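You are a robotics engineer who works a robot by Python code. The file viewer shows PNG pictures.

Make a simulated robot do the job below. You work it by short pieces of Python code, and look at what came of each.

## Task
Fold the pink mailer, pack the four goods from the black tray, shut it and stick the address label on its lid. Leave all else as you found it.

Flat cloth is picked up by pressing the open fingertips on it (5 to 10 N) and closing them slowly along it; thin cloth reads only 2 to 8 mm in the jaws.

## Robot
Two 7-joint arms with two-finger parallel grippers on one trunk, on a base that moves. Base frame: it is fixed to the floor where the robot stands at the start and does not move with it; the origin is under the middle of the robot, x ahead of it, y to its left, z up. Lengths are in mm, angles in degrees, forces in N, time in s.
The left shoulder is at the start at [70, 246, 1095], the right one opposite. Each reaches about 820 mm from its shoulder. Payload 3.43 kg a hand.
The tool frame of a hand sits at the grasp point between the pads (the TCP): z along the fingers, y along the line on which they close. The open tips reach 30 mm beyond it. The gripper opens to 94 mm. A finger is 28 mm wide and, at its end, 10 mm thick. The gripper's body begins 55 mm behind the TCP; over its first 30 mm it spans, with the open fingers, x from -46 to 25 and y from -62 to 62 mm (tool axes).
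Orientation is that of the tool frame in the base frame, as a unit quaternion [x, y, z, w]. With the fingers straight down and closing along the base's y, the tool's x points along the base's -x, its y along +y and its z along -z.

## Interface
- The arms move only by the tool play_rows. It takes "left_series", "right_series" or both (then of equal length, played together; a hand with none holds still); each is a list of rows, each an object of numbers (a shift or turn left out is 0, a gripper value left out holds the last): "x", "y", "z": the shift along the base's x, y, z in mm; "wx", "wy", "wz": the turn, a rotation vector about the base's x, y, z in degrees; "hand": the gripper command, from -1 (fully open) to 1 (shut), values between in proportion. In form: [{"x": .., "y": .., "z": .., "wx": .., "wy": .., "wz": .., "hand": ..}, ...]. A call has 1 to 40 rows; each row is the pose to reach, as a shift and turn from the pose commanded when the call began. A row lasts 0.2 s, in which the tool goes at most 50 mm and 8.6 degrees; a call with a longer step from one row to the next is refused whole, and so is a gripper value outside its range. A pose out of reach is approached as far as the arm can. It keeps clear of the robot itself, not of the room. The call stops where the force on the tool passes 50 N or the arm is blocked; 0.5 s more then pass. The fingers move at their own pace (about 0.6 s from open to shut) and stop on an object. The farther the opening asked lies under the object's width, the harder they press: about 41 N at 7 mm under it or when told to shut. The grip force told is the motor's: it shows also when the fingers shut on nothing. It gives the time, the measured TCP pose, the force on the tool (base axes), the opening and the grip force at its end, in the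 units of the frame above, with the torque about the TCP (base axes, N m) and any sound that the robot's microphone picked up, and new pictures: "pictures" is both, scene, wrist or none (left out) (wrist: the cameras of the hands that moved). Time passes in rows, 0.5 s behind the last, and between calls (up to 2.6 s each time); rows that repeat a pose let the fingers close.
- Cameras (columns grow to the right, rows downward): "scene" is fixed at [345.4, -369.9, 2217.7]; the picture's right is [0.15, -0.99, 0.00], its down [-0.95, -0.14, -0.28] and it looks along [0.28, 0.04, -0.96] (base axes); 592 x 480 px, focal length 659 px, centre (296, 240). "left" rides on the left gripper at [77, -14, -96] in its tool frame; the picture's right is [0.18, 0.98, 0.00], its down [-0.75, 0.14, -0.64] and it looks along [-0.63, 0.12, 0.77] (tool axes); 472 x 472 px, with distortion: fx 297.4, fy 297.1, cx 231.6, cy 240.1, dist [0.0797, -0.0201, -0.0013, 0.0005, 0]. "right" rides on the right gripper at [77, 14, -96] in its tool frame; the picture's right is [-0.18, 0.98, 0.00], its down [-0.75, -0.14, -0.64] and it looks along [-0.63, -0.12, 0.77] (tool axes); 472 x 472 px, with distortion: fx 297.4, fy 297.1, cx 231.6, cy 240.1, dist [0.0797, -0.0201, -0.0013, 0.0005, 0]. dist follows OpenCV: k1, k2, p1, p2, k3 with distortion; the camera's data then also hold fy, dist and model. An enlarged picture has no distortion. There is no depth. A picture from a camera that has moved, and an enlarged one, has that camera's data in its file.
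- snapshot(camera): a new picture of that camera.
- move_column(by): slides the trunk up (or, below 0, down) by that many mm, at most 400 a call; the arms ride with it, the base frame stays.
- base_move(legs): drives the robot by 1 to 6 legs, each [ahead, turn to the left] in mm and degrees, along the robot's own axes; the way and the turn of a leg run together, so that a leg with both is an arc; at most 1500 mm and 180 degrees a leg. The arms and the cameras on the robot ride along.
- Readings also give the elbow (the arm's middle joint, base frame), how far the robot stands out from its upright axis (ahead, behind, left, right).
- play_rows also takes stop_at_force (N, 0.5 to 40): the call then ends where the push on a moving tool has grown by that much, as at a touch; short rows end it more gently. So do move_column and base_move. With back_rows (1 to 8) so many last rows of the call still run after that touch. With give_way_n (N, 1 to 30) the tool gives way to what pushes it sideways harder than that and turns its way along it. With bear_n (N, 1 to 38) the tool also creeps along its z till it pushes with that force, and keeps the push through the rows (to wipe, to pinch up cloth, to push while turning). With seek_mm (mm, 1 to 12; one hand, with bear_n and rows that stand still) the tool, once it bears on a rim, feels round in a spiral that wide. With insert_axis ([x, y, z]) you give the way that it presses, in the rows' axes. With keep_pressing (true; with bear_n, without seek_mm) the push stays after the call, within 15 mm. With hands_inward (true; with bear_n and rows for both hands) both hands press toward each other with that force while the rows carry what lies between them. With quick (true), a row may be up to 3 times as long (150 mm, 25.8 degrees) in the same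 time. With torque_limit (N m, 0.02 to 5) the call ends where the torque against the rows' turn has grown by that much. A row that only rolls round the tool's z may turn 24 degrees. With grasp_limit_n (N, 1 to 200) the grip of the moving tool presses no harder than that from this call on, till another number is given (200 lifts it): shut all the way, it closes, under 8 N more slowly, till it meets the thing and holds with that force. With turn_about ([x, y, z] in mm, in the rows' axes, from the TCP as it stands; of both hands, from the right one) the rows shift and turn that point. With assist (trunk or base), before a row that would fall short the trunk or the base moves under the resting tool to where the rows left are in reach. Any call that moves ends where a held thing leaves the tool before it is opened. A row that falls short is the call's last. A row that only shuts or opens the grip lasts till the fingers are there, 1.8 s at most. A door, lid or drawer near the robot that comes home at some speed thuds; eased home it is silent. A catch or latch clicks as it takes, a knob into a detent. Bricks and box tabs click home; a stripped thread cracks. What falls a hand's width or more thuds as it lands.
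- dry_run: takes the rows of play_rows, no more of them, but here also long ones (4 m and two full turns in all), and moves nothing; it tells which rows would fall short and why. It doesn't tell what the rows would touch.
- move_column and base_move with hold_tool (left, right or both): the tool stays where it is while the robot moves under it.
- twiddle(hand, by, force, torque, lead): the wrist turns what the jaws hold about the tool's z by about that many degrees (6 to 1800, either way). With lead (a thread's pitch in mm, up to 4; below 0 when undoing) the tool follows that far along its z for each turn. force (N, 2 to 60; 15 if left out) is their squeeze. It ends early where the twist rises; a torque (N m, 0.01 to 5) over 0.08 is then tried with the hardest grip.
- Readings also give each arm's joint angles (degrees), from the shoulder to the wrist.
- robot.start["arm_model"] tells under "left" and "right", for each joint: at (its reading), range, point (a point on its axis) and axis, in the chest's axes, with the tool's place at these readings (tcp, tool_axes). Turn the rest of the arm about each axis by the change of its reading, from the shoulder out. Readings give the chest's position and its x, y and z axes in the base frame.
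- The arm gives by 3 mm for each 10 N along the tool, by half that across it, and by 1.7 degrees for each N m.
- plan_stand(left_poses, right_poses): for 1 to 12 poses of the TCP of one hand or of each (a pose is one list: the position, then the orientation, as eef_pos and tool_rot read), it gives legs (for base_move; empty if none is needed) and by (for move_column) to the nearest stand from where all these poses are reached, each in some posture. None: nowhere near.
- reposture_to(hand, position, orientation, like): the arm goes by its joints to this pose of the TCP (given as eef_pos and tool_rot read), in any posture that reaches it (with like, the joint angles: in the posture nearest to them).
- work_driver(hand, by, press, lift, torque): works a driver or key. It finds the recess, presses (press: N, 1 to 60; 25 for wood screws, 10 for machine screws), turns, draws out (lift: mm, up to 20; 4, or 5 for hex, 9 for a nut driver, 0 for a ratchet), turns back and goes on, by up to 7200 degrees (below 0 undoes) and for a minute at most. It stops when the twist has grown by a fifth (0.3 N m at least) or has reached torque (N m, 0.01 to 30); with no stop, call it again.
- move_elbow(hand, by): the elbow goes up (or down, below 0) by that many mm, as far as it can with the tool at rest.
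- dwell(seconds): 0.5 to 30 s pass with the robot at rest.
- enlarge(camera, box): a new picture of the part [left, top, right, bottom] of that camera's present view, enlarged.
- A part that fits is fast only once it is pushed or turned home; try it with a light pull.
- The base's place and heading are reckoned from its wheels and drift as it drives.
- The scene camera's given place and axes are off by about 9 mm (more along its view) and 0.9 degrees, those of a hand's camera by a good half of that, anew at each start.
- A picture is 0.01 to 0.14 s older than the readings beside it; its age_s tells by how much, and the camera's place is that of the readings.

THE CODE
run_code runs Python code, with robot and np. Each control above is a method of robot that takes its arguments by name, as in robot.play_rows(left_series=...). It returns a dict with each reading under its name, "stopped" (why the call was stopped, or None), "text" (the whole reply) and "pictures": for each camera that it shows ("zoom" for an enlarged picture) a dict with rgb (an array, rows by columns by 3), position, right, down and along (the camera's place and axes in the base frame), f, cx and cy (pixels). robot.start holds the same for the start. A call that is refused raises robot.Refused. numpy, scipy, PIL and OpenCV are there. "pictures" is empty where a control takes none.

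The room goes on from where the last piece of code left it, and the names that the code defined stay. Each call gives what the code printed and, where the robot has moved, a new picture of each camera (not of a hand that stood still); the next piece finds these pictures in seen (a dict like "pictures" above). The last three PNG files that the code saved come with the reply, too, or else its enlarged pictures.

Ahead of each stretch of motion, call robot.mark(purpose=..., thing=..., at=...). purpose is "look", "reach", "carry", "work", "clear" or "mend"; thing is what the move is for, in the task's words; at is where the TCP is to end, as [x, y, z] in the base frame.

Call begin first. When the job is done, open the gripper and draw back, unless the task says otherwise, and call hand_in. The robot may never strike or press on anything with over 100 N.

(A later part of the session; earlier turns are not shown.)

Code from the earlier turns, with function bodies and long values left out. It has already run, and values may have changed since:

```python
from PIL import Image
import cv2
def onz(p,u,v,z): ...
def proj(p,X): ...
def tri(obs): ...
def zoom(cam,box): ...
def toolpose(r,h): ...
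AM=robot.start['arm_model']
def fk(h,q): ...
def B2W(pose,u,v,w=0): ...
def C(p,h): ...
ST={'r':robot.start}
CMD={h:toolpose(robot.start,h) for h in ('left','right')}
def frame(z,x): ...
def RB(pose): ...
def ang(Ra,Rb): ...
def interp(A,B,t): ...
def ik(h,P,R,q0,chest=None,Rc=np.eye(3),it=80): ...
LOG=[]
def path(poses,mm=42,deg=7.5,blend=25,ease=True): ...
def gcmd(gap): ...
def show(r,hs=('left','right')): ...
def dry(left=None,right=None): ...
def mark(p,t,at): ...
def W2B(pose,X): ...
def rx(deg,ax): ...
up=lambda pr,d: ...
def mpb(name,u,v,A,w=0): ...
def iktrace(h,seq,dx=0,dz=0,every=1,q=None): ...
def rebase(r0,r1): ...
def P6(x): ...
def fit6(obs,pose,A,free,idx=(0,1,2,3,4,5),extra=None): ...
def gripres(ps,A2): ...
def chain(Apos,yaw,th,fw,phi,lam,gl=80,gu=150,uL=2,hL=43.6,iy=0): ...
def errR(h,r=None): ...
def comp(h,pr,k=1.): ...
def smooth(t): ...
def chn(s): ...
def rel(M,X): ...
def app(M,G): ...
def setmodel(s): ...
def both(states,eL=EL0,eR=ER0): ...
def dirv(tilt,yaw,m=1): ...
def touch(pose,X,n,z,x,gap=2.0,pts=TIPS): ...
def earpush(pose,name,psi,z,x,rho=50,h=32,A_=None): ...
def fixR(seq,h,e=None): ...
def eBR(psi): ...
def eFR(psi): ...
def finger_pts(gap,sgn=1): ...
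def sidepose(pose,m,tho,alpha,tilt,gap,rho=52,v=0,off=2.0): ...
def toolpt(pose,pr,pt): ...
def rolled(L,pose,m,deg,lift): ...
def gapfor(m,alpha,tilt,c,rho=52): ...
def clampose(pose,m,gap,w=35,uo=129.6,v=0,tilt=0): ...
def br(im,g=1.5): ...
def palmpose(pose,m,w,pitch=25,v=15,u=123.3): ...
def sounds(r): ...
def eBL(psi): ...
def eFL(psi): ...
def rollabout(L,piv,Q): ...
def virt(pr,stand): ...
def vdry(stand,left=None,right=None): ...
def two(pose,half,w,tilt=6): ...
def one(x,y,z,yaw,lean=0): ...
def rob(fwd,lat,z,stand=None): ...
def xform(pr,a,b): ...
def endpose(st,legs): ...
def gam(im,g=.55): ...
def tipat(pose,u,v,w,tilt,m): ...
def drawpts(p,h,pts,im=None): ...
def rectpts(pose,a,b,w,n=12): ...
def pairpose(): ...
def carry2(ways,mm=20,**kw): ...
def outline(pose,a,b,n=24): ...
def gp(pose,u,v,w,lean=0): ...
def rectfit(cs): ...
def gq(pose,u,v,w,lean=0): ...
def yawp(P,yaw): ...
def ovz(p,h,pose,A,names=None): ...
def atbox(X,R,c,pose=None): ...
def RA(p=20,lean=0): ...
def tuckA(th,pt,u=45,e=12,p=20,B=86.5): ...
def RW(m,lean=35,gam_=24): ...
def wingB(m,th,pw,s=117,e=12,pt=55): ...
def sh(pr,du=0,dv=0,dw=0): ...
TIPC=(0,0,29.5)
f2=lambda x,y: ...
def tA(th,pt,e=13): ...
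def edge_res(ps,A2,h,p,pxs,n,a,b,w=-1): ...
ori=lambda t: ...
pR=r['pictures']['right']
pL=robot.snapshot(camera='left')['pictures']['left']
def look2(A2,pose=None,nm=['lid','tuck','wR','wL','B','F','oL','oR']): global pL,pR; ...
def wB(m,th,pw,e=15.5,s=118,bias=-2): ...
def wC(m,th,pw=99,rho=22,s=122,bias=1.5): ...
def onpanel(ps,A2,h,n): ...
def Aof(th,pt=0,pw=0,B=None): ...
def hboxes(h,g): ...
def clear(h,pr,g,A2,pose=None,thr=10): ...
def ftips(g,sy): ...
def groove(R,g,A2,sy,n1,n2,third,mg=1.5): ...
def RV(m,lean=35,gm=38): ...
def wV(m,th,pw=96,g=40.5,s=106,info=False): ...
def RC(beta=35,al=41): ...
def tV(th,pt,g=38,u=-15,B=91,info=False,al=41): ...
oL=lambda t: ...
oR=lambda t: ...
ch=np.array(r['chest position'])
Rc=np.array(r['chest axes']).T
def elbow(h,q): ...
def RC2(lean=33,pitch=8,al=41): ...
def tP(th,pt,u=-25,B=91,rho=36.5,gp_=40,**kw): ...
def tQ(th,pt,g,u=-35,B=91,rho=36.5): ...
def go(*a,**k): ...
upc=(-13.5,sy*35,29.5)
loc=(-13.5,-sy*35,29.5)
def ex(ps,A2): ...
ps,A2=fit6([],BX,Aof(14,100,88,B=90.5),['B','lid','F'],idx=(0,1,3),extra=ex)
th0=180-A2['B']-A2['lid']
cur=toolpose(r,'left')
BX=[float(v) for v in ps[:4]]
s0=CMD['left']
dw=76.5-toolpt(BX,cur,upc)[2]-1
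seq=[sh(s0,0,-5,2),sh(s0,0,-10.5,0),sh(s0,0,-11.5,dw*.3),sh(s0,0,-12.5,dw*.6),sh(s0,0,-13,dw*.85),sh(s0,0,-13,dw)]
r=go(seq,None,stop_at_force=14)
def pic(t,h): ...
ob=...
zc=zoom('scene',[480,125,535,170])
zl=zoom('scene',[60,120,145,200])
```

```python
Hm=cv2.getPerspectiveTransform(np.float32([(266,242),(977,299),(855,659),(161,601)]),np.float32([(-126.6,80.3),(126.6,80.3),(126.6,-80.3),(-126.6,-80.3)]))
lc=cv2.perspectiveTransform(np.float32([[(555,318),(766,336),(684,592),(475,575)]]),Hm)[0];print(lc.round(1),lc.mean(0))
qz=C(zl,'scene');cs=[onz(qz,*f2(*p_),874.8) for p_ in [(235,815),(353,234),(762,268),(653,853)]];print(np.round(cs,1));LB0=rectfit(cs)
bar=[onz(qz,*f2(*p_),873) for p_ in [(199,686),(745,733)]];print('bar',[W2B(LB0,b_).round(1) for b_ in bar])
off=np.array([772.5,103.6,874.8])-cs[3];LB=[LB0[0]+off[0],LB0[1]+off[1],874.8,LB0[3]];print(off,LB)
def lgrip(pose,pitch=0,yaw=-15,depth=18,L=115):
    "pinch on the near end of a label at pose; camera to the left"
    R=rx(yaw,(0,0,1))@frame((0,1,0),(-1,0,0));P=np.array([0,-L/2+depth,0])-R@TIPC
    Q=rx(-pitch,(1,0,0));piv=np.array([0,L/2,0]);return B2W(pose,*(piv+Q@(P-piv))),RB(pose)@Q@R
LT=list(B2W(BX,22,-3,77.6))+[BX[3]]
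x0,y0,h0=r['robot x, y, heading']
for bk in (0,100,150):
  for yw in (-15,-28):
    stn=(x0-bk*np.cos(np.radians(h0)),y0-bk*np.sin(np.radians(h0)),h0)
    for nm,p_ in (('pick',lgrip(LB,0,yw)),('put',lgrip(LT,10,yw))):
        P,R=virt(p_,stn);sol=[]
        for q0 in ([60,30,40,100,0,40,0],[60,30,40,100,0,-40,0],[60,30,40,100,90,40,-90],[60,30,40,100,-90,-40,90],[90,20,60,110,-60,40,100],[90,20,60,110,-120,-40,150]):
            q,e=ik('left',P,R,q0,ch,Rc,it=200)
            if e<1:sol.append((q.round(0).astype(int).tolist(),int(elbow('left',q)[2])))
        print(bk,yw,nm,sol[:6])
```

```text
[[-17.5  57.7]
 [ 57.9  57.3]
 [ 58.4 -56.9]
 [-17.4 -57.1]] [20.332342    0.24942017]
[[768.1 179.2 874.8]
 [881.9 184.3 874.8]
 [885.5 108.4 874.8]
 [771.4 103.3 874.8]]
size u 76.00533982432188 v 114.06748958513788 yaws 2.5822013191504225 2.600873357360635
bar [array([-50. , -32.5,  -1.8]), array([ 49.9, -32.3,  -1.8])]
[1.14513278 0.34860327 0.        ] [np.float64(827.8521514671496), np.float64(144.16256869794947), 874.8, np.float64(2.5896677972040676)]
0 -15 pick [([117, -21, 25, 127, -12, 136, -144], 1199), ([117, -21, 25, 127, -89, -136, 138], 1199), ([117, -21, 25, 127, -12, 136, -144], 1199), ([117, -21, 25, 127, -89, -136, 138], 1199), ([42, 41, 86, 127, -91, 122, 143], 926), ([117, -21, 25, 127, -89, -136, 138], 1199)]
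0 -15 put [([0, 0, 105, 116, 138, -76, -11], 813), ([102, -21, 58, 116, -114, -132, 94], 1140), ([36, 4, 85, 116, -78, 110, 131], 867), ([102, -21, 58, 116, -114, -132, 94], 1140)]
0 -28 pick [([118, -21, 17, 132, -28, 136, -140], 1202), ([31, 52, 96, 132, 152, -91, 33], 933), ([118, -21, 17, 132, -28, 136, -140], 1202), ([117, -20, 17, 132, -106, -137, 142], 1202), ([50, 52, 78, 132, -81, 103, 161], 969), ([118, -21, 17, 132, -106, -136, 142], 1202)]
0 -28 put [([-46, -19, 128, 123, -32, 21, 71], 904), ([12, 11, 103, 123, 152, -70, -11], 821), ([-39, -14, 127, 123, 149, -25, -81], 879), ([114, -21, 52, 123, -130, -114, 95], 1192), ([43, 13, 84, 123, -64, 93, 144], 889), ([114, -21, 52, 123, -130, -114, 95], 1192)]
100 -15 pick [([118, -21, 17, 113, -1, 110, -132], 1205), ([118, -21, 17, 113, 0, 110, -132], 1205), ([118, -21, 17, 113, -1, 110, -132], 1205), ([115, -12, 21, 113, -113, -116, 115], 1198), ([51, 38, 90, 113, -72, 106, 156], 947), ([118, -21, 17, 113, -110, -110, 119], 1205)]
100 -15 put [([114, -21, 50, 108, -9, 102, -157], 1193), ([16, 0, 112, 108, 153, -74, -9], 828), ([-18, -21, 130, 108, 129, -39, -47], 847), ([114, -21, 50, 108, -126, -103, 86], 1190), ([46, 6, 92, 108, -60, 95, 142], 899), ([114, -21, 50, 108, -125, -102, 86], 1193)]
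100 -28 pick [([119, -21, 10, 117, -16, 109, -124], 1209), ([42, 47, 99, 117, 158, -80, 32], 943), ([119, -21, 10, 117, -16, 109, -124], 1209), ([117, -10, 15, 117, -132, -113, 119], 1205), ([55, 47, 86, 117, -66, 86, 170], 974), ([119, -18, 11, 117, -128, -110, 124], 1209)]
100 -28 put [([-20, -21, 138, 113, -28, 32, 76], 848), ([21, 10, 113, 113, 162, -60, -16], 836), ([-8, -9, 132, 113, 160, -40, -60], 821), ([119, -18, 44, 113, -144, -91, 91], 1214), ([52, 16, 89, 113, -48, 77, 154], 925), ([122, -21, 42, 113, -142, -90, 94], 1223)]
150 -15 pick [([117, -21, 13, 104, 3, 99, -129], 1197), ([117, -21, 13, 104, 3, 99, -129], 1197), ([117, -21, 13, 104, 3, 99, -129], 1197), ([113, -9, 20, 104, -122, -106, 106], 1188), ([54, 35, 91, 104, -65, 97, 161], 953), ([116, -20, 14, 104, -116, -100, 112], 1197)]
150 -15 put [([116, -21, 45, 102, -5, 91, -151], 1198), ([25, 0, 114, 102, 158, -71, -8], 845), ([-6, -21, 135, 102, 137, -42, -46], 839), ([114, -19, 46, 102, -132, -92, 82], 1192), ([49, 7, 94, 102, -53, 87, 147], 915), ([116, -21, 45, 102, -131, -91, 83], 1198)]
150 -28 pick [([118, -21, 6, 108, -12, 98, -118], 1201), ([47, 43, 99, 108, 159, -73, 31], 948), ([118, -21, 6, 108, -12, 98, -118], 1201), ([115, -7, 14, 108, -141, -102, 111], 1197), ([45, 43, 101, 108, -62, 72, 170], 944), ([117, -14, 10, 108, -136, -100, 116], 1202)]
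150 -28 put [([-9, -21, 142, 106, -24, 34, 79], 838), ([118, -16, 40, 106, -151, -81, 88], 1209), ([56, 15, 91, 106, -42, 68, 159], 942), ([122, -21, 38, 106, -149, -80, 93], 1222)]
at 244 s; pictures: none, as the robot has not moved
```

```python
LT=list(B2W(BX,20.3,0,77.6))+[BX[3]]
bk=125;stn=(x0-bk*np.cos(np.radians(h0)),y0-bk*np.sin(np.radians(h0)),h0);dB=np.array([x0-stn[0],y0-stn[1],0])
YW=-20
pick=lgrip(LB,0,YW,L=114);pre=(pick[0]-48*pick[1][:,2],pick[1]);put=lgrip(LT,10,YW,L=114)
V=lambda p_:(p_[0]+dB,p_[1])
s0=CMD['left'];L1=sh(s0,-15,0,75)
mid=(V(pre)[0]+[-40,-20,70],interp(L1,pre,.75)[1])
seq=path([s0,L1,mid,V(pre)],mm=45,blend=40)+[V(pick)]+path([V(pick),V(up(pick,30)),V(up(put,35)),V(put)],mm=45)
print(len(seq),ang(L1[1],pre[1]));q=iktrace('left',seq,every=3)
dry(seq[:40])
```

```text
33 154.2734362089255
left 0 [568. -18. 914.] [133.   3.  57. 122. -69. -24. 144.] 0.0
left 3 [605.   8. 962.] [136.  10.  63. 120. -53. -49. 128.] 0.0
left 6 [647.  29. 958.] [139.   6.  61. 118. -53. -62. 120.] 0.0
left 9 [690.  50. 954.] [142.   2.  57. 118. -60. -70. 114.] 0.0
left 12 [732.  71. 950.] [144.  -4.  51. 120. -71. -75. 111.] 0.0
left 15 [774.  92. 946.] [144. -10.  43. 124. -86. -79. 111.] 0.0
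left 18 [805. 107. 921.] [ 140.  -21.   31.  124. -101.  -87.  119.] 0.2
left 21 [828. 118. 881.] [ 121.  -21.   19.  119. -111. -111.  124.] 0.1
left 24 [875. 103. 896.] [ 122.  -19.   15.  113. -121. -103.  116.] 0.0
left 27 [796.  15. 919.] [ 129.  -21.   29.  116. -124.  -97.  106.] 0.1
left 30 [716. -75. 933.] [ 128.  -21.   43.  112. -130.  -89.   92.] 0.2
left 32 [ 693. -101.  902.] [ 118.  -21.   44.  107. -135.  -91.   88.] 0.2
dry: every row is in reach
at 244 s; pictures: scene
```

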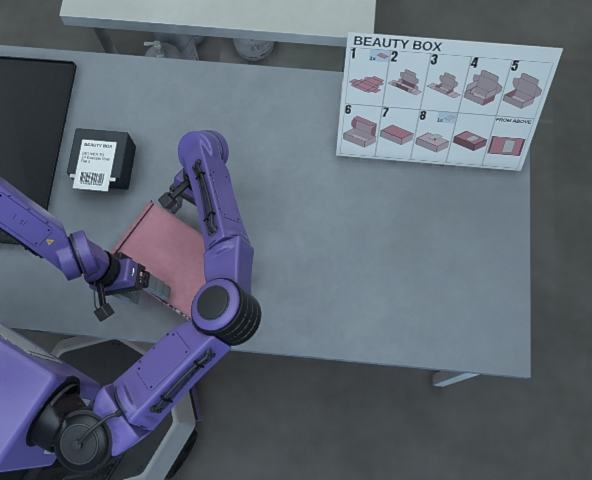

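```python
def family(h,P,R,chest=ch,n=60):
    lo,hi=np.array(AM[h]['range']).T;out=[];rng=np.random.default_rng(0)
    for i in range(n):
        q0=rng.uniform(lo*.8,hi*.8);q0[3]=100;q0[0]=rng.uniform(30,150);q0[1]=rng.uniform(-10,80);q0[2]=rng.uniform(0,110)
        q,e=ik(h,P,R,q0,chest,Rc,it=120)
        if e<1:
            el=chest+Rc@fk(h,q)[2][3];mg=np.minimum(q-lo,hi-q).min()
            if el[2]>930:out.append((round(mg),q.round(0).astype(int).tolist(),int(el[2])))
    return sorted(out,reverse=True)
flip=lambda p_:(p_[0],p_[1]@np.diag([-1.,-1,1]))
for nm,h,p_ in [('pick camL','left',V(pick)),('put camL','left',V(put)),('pick camR','left',flip(V(pick))),('put camR','left',flip(V(put)))]:
    f=family(h,*p_);print(nm,'q6<0',[x for x in f if x[1][5]<0 and x[1][4]<0][:3],'\n     other',[x for x in f if not(x[1][5]<0 and x[1][4]<0)][:2])
for yw in (0,-15):
  for nm,p_ in [('pick camL',V(lgrip(LB,0,yw,L=114))),('put camL',V(lgrip(LT,10,yw,L=114)))]:
    f=family('right',*p_);print('right',yw,nm,'q6<0',[x for x in f if x[1][5]<0][:2],'\n     other',[x for x in f if x[1][5]>0][:1])
```

```text
pick camL q6<0 [(19, [113, -4, 21, 111, -128, -112, 108], 1190), (18, [113, -5, 21, 111, -128, -111, 108], 1191), (18, [101, 18, 37, 111, -146, -115, 88], 1132)] 
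     other [(22, [112, -1, 23, 111, -24, 113, -148], 1185), (21, [112, -2, 23, 111, -24, 113, -148], 1186)]
put camL q6<0 [(15, [97, -3, 57, 107, -149, -96, 66], 1122), (8, [88, 2, 63, 107, -156, -96, 57], 1080), (7, [113, -16, 47, 107, -138, -93, 83], 1192)] 
     other [(20, [54, 11, 89, 107, -50, 85, 152], 930), (16, [59, 10, 85, 107, -48, 88, 156], 953)]
pick camR q6<0 [(29, [108, 6, 28, 111, -135, -114, -80], 1169), (23, [111, 0, 24, 111, -131, -113, -75], 1182), (23, [111, 0, 24, 111, -131, -113, -75], 1182)] 
     other [(33, [106, 10, 30, 111, -35, 115, 20], 1159), (33, [106, 10, 30, 111, -35, 115, 20], 1159)]
put camR q6<0 [(14, [105, -9, 52, 107, -144, -95, -106], 1157), (5, [115, -18, 46, 107, -137, -92, -95], 1199), (4, [82, 5, 68, 107, -160, -95, -130], 1051)] 
     other [(33, [59, 10, 85, 107, -48, 88, -24], 952), (33, [58, 10, 86, 107, -49, 87, -25], 946)]
right 0 pick camL q6<0 [(3, [108, -20, 30, 91, -150, -88, -87], 1162), (2, [109, -21, 29, 91, -149, -88, -86], 1164)] 
     other [(37, [60, 14, 84, 91, -56, 69, -5], 958)]
right 0 put camL q6<0 [(7, [132, -14, 20, 137, -118, -107, -58], 1269), (7, [120, 15, 27, 137, -128, -120, -77], 1221)] 
     other [(7, [131, -10, 20, 137, -9, 109, 50], 1267)]
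right -15 pick camL q6<0 [(4, [100, -19, 39, 84, -135, -100, -98], 1126), (2, [102, -21, 37, 84, -133, -99, -96], 1133)] 
     other [(27, [63, 4, 80, 84, -57, 93, -14], 966)]
right -15 put camL q6<0 [(14, [126, -7, 30, 130, -96, -117, -66], 1249), (14, [112, 13, 38, 130, -101, -138, -71], 1190)] 
     other [(14, [127, -9, 29, 130, 8, 115, 38], 1253)]
at 244 s; pictures: none, as the robot has not moved
```

```python
s0=CMD['left'];L1=(sh(s0,-20,0,85)[0],interp(s0,pre,.1)[1])
r0_=CMD['right'];Rv=frame((0,0,-1),(0,-1,0))
R1=atbox((20,140,175),Rv,TIPC)
pl=path([s0,sh(s0,0,-2,30),L1],mm=30,blend=16);pr_=path([r0_,sh(r0_,0,6,45),R1],mm=36,blend=20)
mark('clear','mailer',L1[0])
r=go(pl,pr_,gl=[gcmd(70)]*2+[gcmd(28)],gr=[gcmd(90)]*2+[gcmd(30)]);sounds(r)
look2(Aof(0,88,88,B=90.5),nm=['lid','F','B','oL','oR']);zs=zoom('scene',[95,190,265,340])
```

```text
t 245.7 stopped: None
  left P [575.4  -4.8 975.2] err [ 1.1 -0.9 -0.1] 0.4 F [0.1, -1.3, 0.3] M [0.02, 0.01, 0.01] gap 27.6 0.1 q [137.4, 8.0, 66.7, 120.1, -50.3, -48.5, 131.9]
  right P [ 761.2 -151.3 1007.3] err [ 4.   0.8 -0.2] 0.2 F [-0.6, -0.3, 0.2] M [0.01, 0.0, -0.03] gap 30.2 0.1 q [118.9, 35.0, 65.9, 87.6, -34.3, -102.5, 82.8]
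  extra {"left joints allow a turn about the tool's z of": [330.0, -100.0], "right joints allow a turn about the tool's z of": [140.0, -300.0]}
[]
left tip [-26.  -82.8 144.4] push [-1.1 -0.6 -0.3]
right tip [ 17.6 143.2 174.8] push [-0.5  0.4 -0.2]
at 246 s; pictures: scene, right, left, w.png
```

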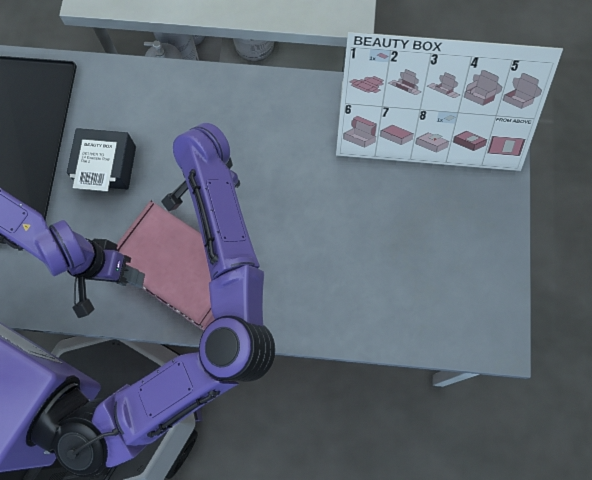

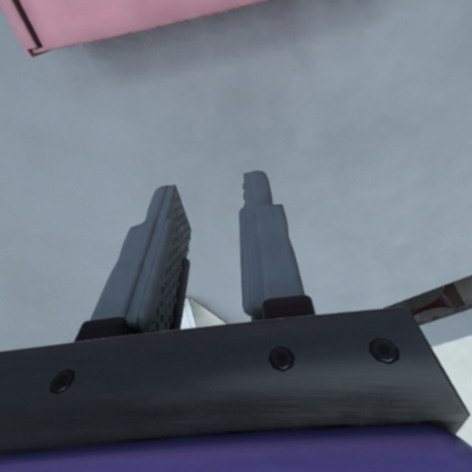

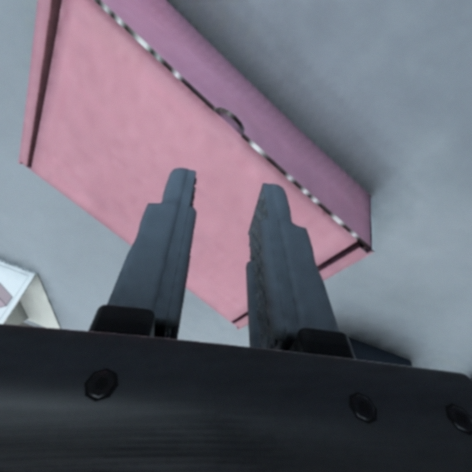

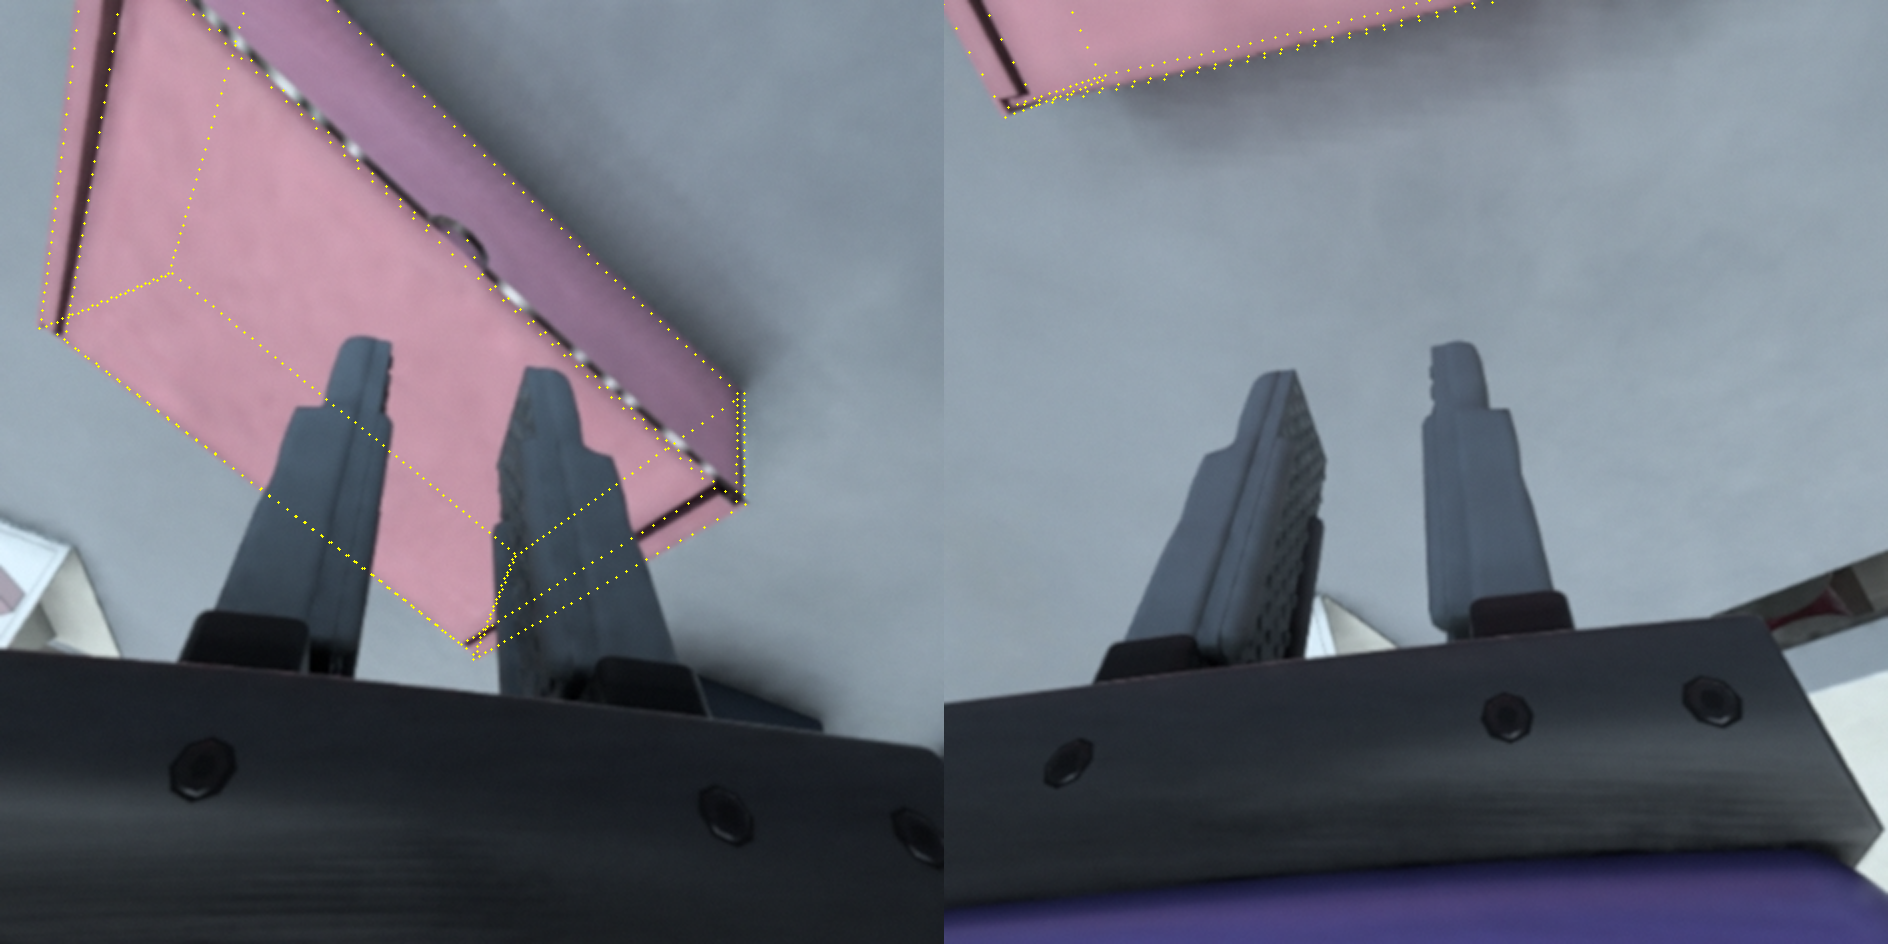

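```python
mark('reach','address label',pre[0])
r0=ST['r'];r=robot.base_move(legs=[[-125,0]]);ST['r']=r;LOG.append(r);rebase(r0,r);show(r);sounds(r);print(r['robot x, y, heading'])
look2(Aof(0,88,88,B=90.5),nm=['lid','F','B','oL','oR'])
```

```text
t 247.1 stopped: None
  left P [463.   40.8 973.7] err [3.  0.9 0.4] 0.5 F [-0.2, -0.9, -0.4] M [-0.01, 0.04, -0.05] gap 27.6 0.2 q [137.5, 7.7, 66.7, 119.9, -50.1, -48.7, 131.9]
  right P [ 646.2 -107.1 1005.9] err [3.2 1.3 1. ] 0.2 F [0.5, -0.3, -0.3] M [0.0, 0.02, -0.02] gap 30.2 0.1 q [118.8, 34.9, 65.8, 87.5, -34.3, -102.5, 82.8]
[]
[194.7, 246.7, -21.5]
left tip [ -19.1 -203.9  142.9] push [-0.9 -0.2  0.4]
right tip [ 27.2  20.2 173.4] push [-0.1 -0.6  0.3]
at 247 s; pictures: scene, right, left, w.png
```

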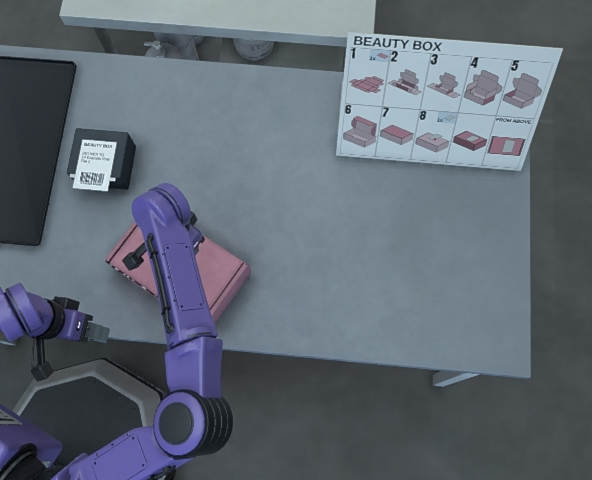

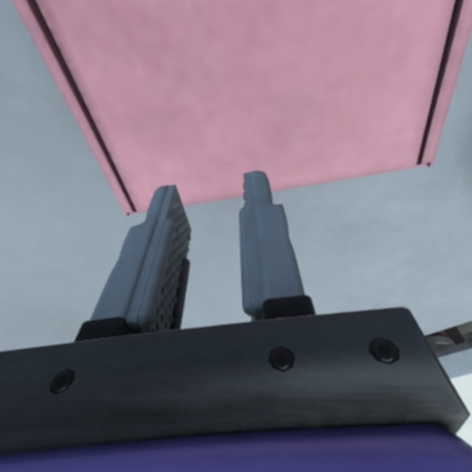

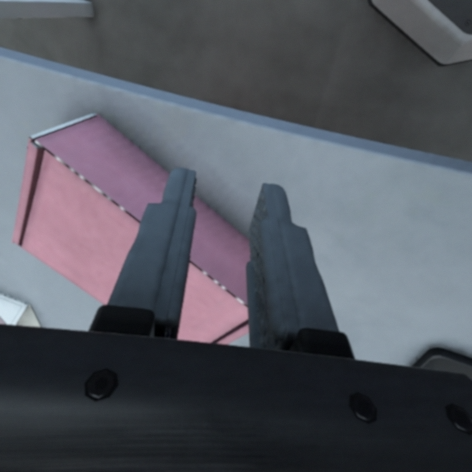

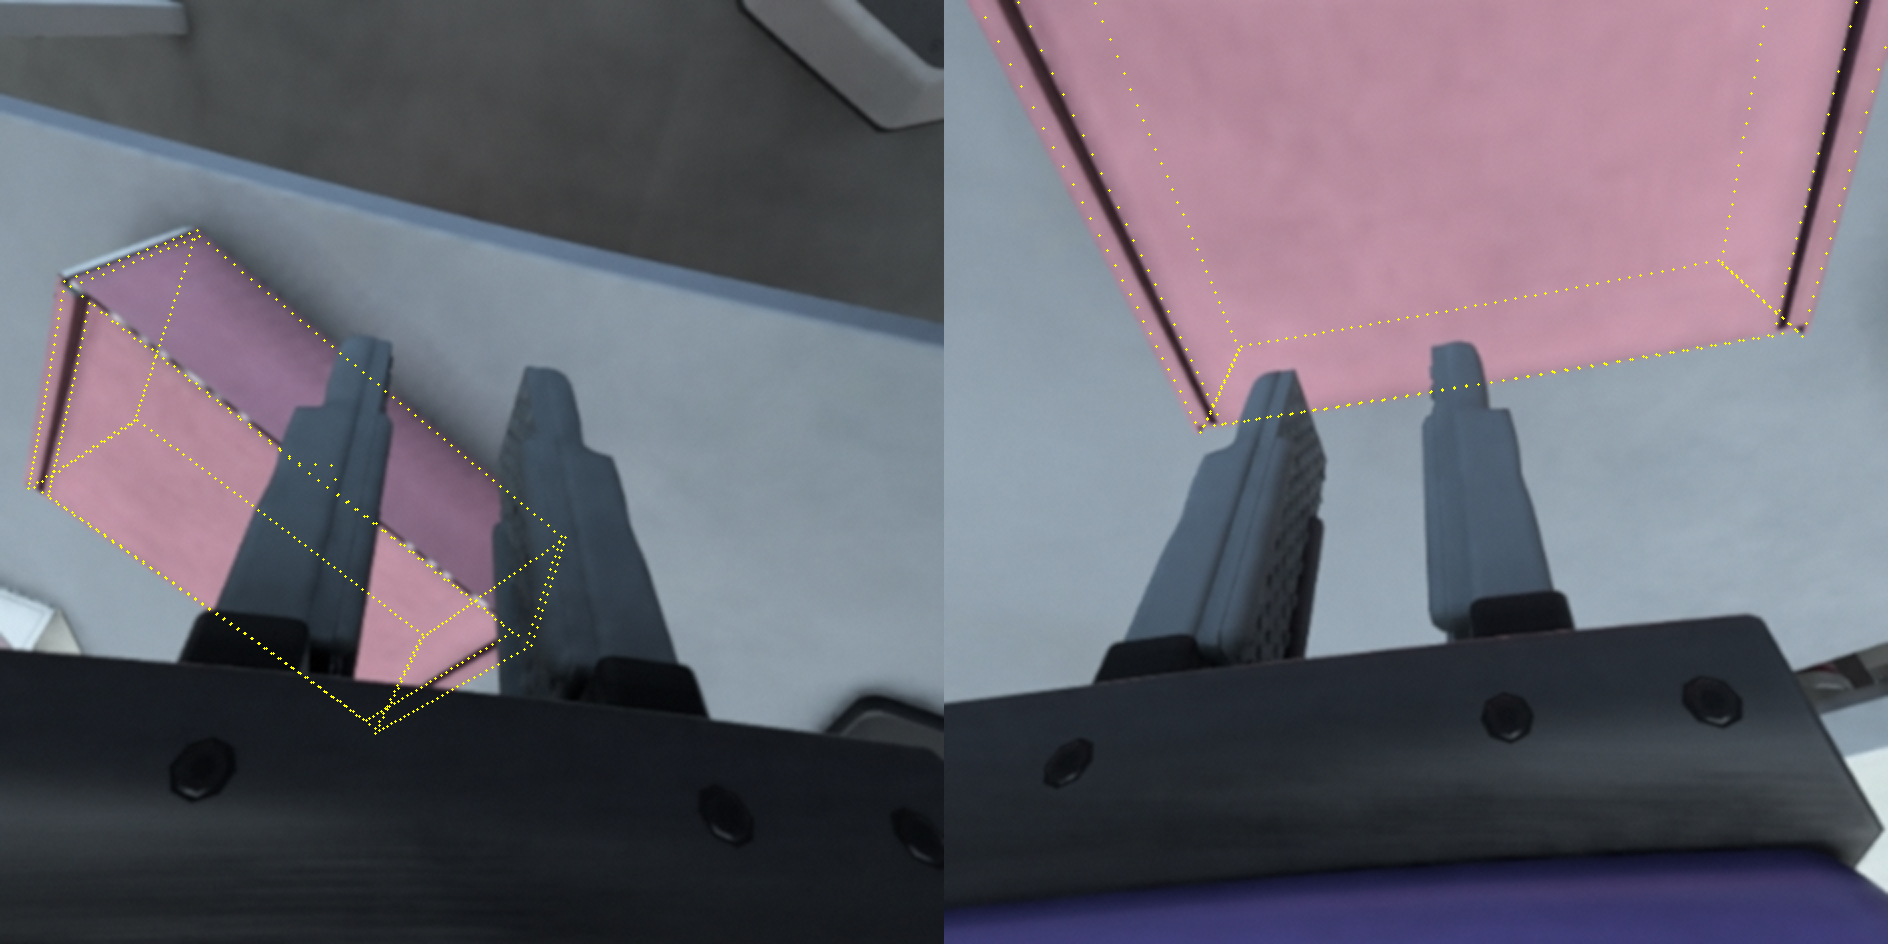

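```python
Acl=Aof(0,88,88,B=90.5)
pick=lgrip(LB,0,YW,depth=16,L=114);pre=(pick[0]-40*pick[1][:,2],pick[1])
s0=CMD['left'];mid=(pre[0]+[-45,-5,45],interp(s0,pre,.8)[1])
seq=path([s0,mid,pre],mm=42,deg=8,blend=40)
def corners(h,pr,g):
    return np.array([pr[0]+pr[1]@np.array([b[i][0],b[j][1],b[k][2]]) for b in hboxes(h,g).values() for i in(0,1) for j in(0,1) for k in(0,1)])
for p_ in seq[::2]+[pick]:print(p_[0].round(0),'low',corners('left',p_,28)[:,2].min().round(0),min([c[2] for c in clear('left',p_,28,Acl,thr=80)]+[80]))
print(len(seq));dry(seq+[pick])
```

```text
[468.  44. 971.] low 935.0 80
[498.  61. 964.] low 929.0 80
[528.  77. 956.] low 922.0 80.0
[558.  94. 949.] low 911.0 59.5
[588. 110. 942.] low 902.0 39.5
[618. 126. 934.] low 894.0 40.0
[648. 143. 927.] low 886.0 54.0
[677. 157. 916.] low 870.0 37.0
[702. 161. 893.] low 846.0 49.2
[721. 163. 875.] low 825.0 67.8
[759. 151. 875.] low 825.0 67.8
19
dry: every row is in reach
at 247 s; pictures: scene
```

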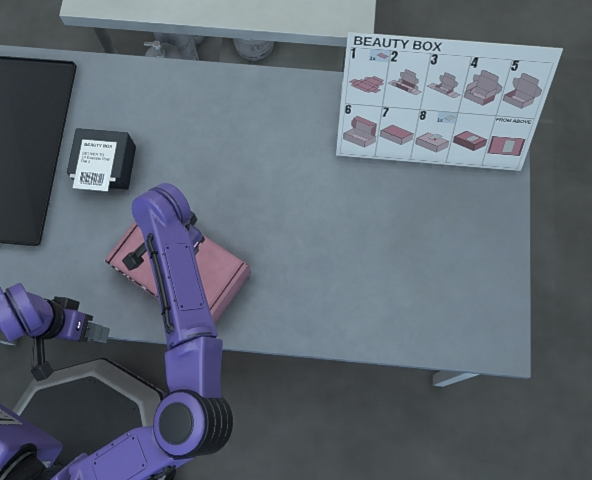

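```python
mark('reach','address label',pick[0])
r=go(seq,None);sounds(r)
pL=r['pictures']['left']
Image.fromarray(cv2.resize(drawpts(pL,'left',outline(LB,38,57)),None,fx=2,fy=2)).save('w.png')
P,R=toolpose(r,'left');print(R.round(3),W2B(LB,P+R@TIPC).round(1))
```

```text
t 251.3 stopped: None
  left P [720.9 162.9 876.5] err [ 0.3 -0.2  1.7] 0.4 F [0.1, 0.1, 0.8] M [-0.01, -0.02, 0.01] gap 27.6 0.1 q [115.5, -10.5, 20.4, 117.7, -117.7, -120.0, 118.5]
  right P [ 643.9 -106.2 1007.9] err [0.9 2.2 3. ] 0.1 F [-0.7, -0.6, 0.2] M [0.05, -0.01, 0.0] gap 30.2 0.1 q [118.8, 34.9, 65.8, 87.6, -34.3, -102.5, 82.8]
  extra {"left joints allow a turn about the tool's z of": [40.0, -100.0]}
[]
[[ 0.301 -0.006  0.954]
 [ 0.954 -0.001 -0.301]
 [ 0.003  1.     0.006]] [-13.4 -78.3   1.9]
at 251 s; pictures: scene, left, w.png
```

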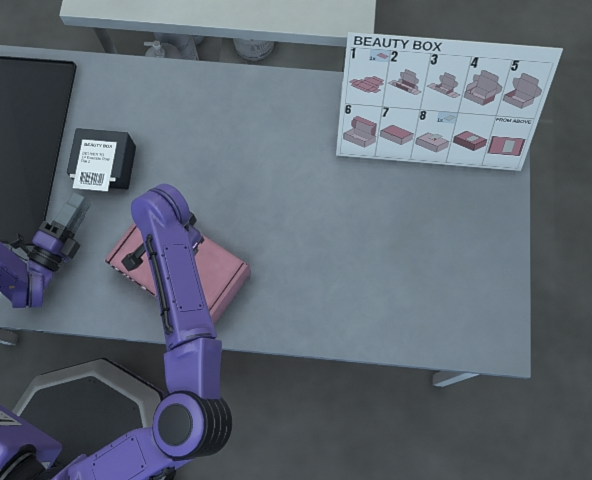

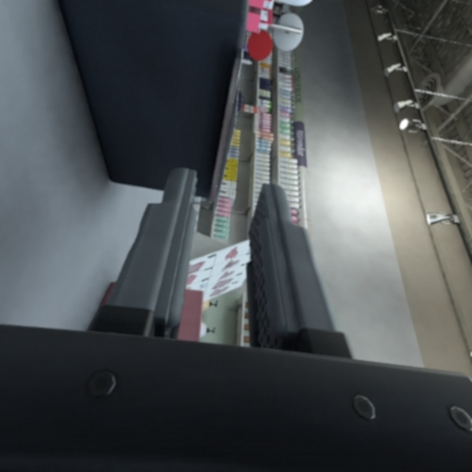

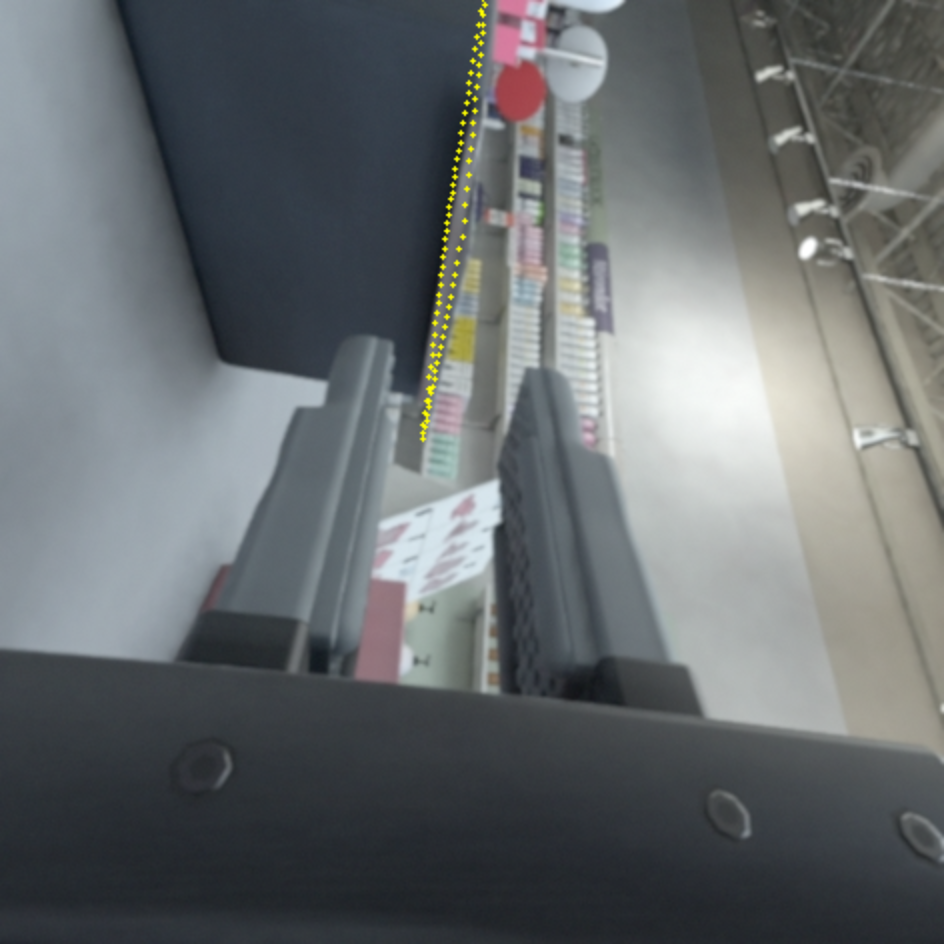

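```python
z=zoom('left',[140,20,340,240]);q=C(z,'left')
im=cv2.resize(gam(z['rgb'],.6),None,fx=2,fy=2,interpolation=cv2.INTER_CUBIC)
for X in [B2W(LB,u,-57,0) for u in np.linspace(-38,38,9)]:
    uv=(proj(q,X)+.5)*2-.5;cv2.circle(im,(int(uv[0]),int(uv[1])),2,(255,255,0),-1);print(uv.round(0),end=' ')
Image.fromarray(im).save('w.png')
```

```text
[432. 406.] [417. 486.] [402. 556.] [390. 618.] [379. 674.] [369. 724.] [359. 770.] [351. 812.] [343. 850.]
at 251 s; pictures: w.png
```

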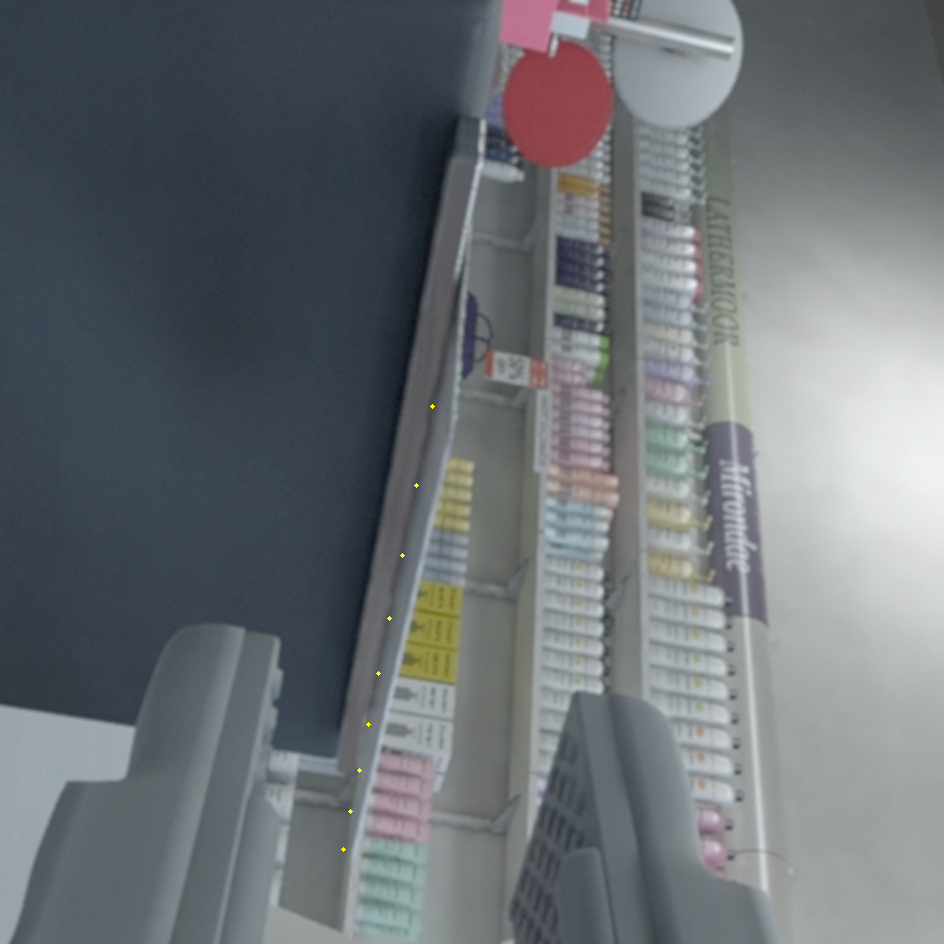

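```python
LB[2]=877.0
pk=up(pick,.4)
r=go(path([CMD['left'],pk],mm=20),None,pictures='none');P,R=toolpose(r,'left');print(W2B(LB,P+R@TIPC).round(1))
assert np.linalg.norm(r['left_force'])<4
r=go([pk],None,gl=1);sounds(r);P,R=toolpose(r,'left');print(W2B(LB,P+R@TIPC).round(1))
z=zoom('scene',[40,120,150,230])
```

```text
t 252.4 stopped: None
  left P [758.5 151.2 877.1] err [-0.2  0.1  1.9] 0.2 F [-0.2, 0.5, 0.2] M [-0.03, 0.0, 0.0] gap 27.6 0.0 q [115.7, -11.1, 17.7, 111.3, -123.8, -109.7, 113.4]
  right P [ 644.1 -105.9 1007.9] err [1.1 2.5 3. ] 0.1 F [-0.1, 0.6, -0.3] M [-0.02, 0.0, 0.0] gap 30.2 0.1 q [118.8, 34.9, 65.8, 87.6, -34.3, -102.5, 82.8]
  extra {"left joints allow a turn about the tool's z of": [40.0, -100.0]}
[ -0.  -41.3   0.2]
t 253.2 stopped: None
  left P [758.5 151.5 877.1] err [-0.2  0.4  1.9] 0.2 F [0.3, -0.6, 0.1] M [-0.02, 0.0, -0.03] gap 0.0 37.5 q [115.7, -11.1, 17.6, 111.3, -123.8, -109.7, 113.4]
  right P [ 643.8 -105.9 1008.2] err [0.8 2.5 3.3] 0.1 F [0.0, 0.6, 0.1] M [-0.01, 0.0, 0.02] gap 30.2 0.1 q [118.8, 34.9, 65.8, 87.6, -34.3, -102.5, 82.8]
  extra {'left_mean force': [-0.35, 0.11, 0.0], 'right_mean force': [0.12, 0.14, 0.02], "left joints allow a turn about the tool's z of": [40.0, -100.0]}
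[]
[ -0.3 -41.2   0.2]
at 253 s; pictures: scene, left, 578_zoom.png
```

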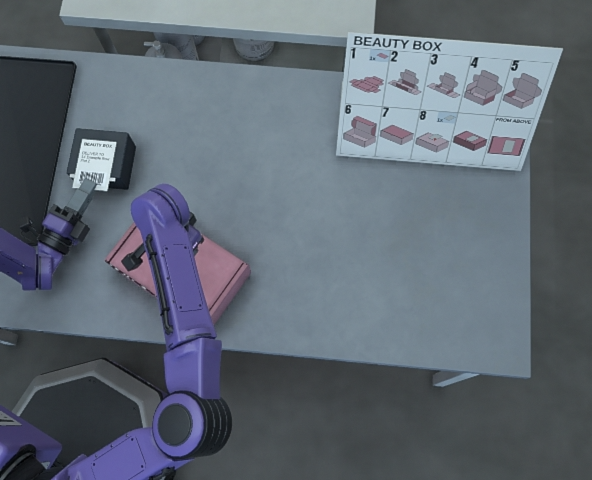

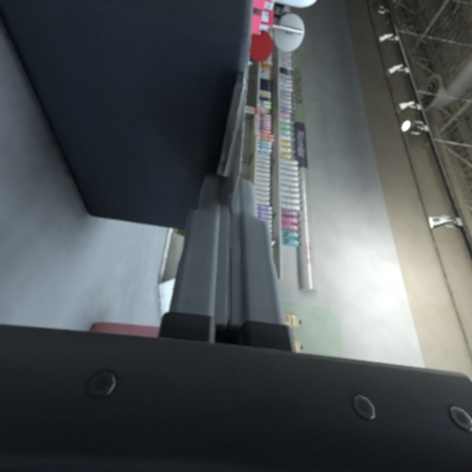

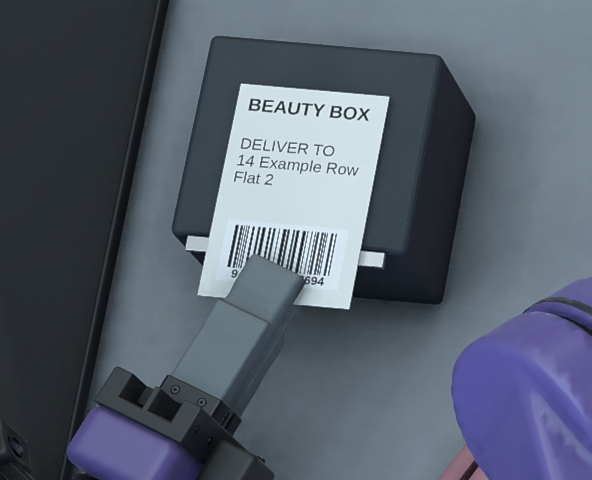

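```python
s0=CMD['left'];ev=RB(LB)@[0,1,0]
seq=[(s0[0]-ev*a_+[0,0,b_],s0[1]) for a_,b_ in ((3,3),(8,9),(15,18),(22,30))]
mark('work','address label',seq[-1][0])
r=go(seq,None,stop_at_force=12);sounds(r)
z=zoom('scene',[40,120,150,230])
```

```text
t 255.1 stopped: None
  left P [737.7 152.2 905.6] err [0.9 2.1 0.4] 0.1 F [-0.4, 0.5, -0.4] M [0.01, -0.01, 0.01] gap 0.0 37.6 q [121.2, -9.9, 21.6, 117.8, -120.8, -112.1, 112.7]
  right P [ 644.  -105.9 1008. ] err [1.  2.5 3.1] 0.1 F [-0.5, -0.7, -0.1] M [0.0, 0.01, 0.03] gap 30.2 0.0 q [118.8, 34.9, 65.8, 87.6, -34.3, -102.5, 82.8]
  extra {"left joints allow a turn about the tool's z of": [30.0, -110.0]}
[]
at 255 s; pictures: scene, left, 582_zoom.png
```

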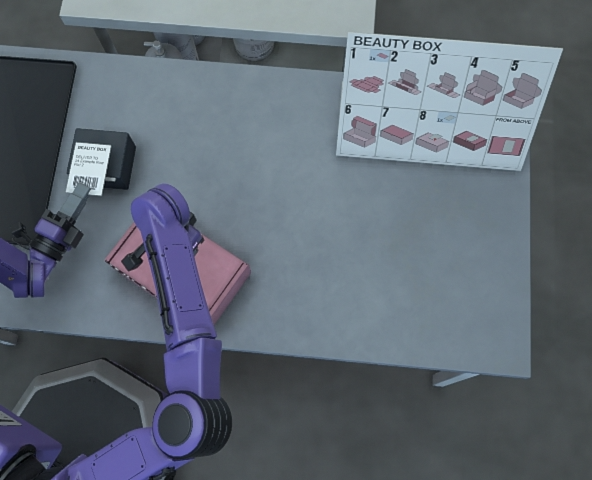

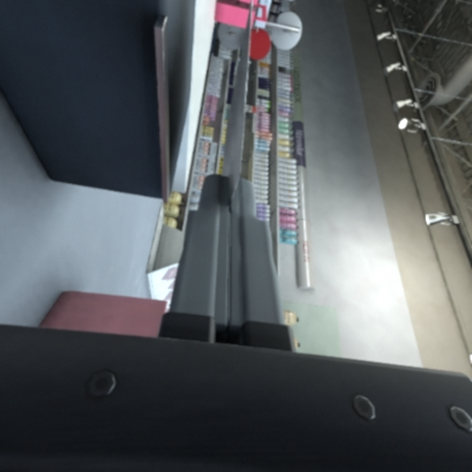

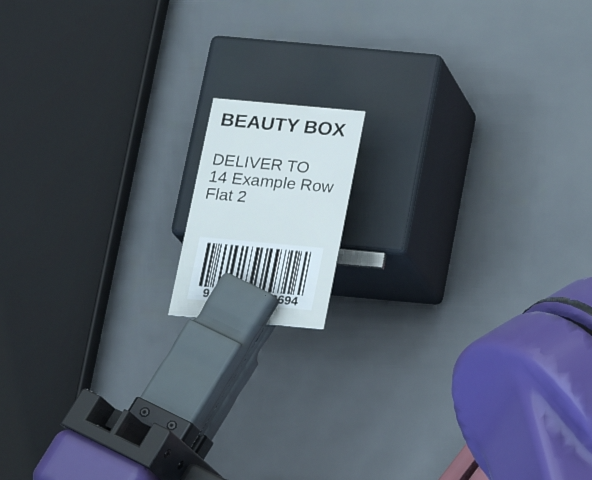

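```python
pL=r['pictures']['left'];P,R=toolpose(r,'left');P1,R1_=toolpose(LOG[-2],'left')
INH=np.array([R1_.T@(B2W(LB,u,v,0)-P1) for u,v in [(-38,-57),(-38,57),(38,57),(38,-57)]]);print(INH.round(1))
qz=C(z,'scene');cs=[P+R@c for c in INH]
print([proj(qz,c).round(0) for c in cs],'seen (168,315),(213,98),(365,111),(324,329)')
zl=zoom('left',[150,0,350,200]);q=C(zl,'left');im=cv2.resize(gam(zl['rgb'],.7),None,fx=2,fy=2,interpolation=cv2.INTER_CUBIC)
for a_,b_ in zip(cs,cs[1:]+cs[:1]):
    for t in np.linspace(0,1,12):
        uv=(proj(q,a_+(b_-a_)*t)+.5)*2-.5;cv2.circle(im,(int(uv[0]),int(uv[1])),2,(255,255,0),-1)
Image.fromarray(im).save('w.png')
LT=list(B2W(BX,20.3,0,77.4))+[BX[3]]
put=lgrip(LT,10,YW,depth=16,L=114);hov=up(put,14);s0=CMD['left']
w1=(s0[0]+[-45,-30,42],interp(s0,hov,.2)[1]);w2=(hov[0]+[25,60,26],interp(s0,hov,.85)[1])
seq=path([s0,w1,w2,hov],mm=36,blend=40)
for p_ in seq+[put]:print(p_[0].round(0),sorted(clear('left',p_,0,Acl,thr=40),key=lambda c:c[2])[:2],'label low',min(toolpt(BX,p_,c)[2] for c in INH).round(1))
dry(seq+[put])
```

```text
[[ 3.000e+01 -1.000e-01  1.800e+00]
 [ 6.910e+01 -6.000e-01  1.088e+02]
 [-2.300e+00 -6.000e-01  1.349e+02]
 [-4.140e+01 -2.000e-01  2.790e+01]]
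[array([166., 311.]), array([210.,  94.]), array([363., 107.]), array([321., 325.])] seen (168,315),(213,98),(365,111),(324,329)
[724. 142. 917.] [] label low 112.1
[701. 124. 936.] [('body', 'oL', 30.4), ('body', 'rL', 31.1)] label low 128.6
[677. 101. 945.] [('body', 'oL', 26.1), ('body', 'F', 27.6)] label low 134.5
[654.  74. 945.] [('body', 'oL', 35.0), ('body', 'F', 36.3)] label low 130.9
[632.  46. 944.] [('body', 'oL', 39.1)] label low 126.3
[611.  19. 942.] [] label low 120.8
[594. -11. 934.] [('s-', 'lid', 38.2), ('f-', 'lid', 39.1)] label low 111.0
[580. -41. 922.] [('s-', 'lid', 25.9), ('f-', 'lid', 26.4)] label low 97.2
[575. -54. 916.] [('s-', 'lid', 20.0), ('f-', 'lid', 20.4)] label low 90.7
[575. -54. 902.] [('s-', 'lid', 6.0), ('f-', 'lid', 6.4)] label low 76.7
dry: every row is in reach
at 255 s; pictures: scene, w.png
```

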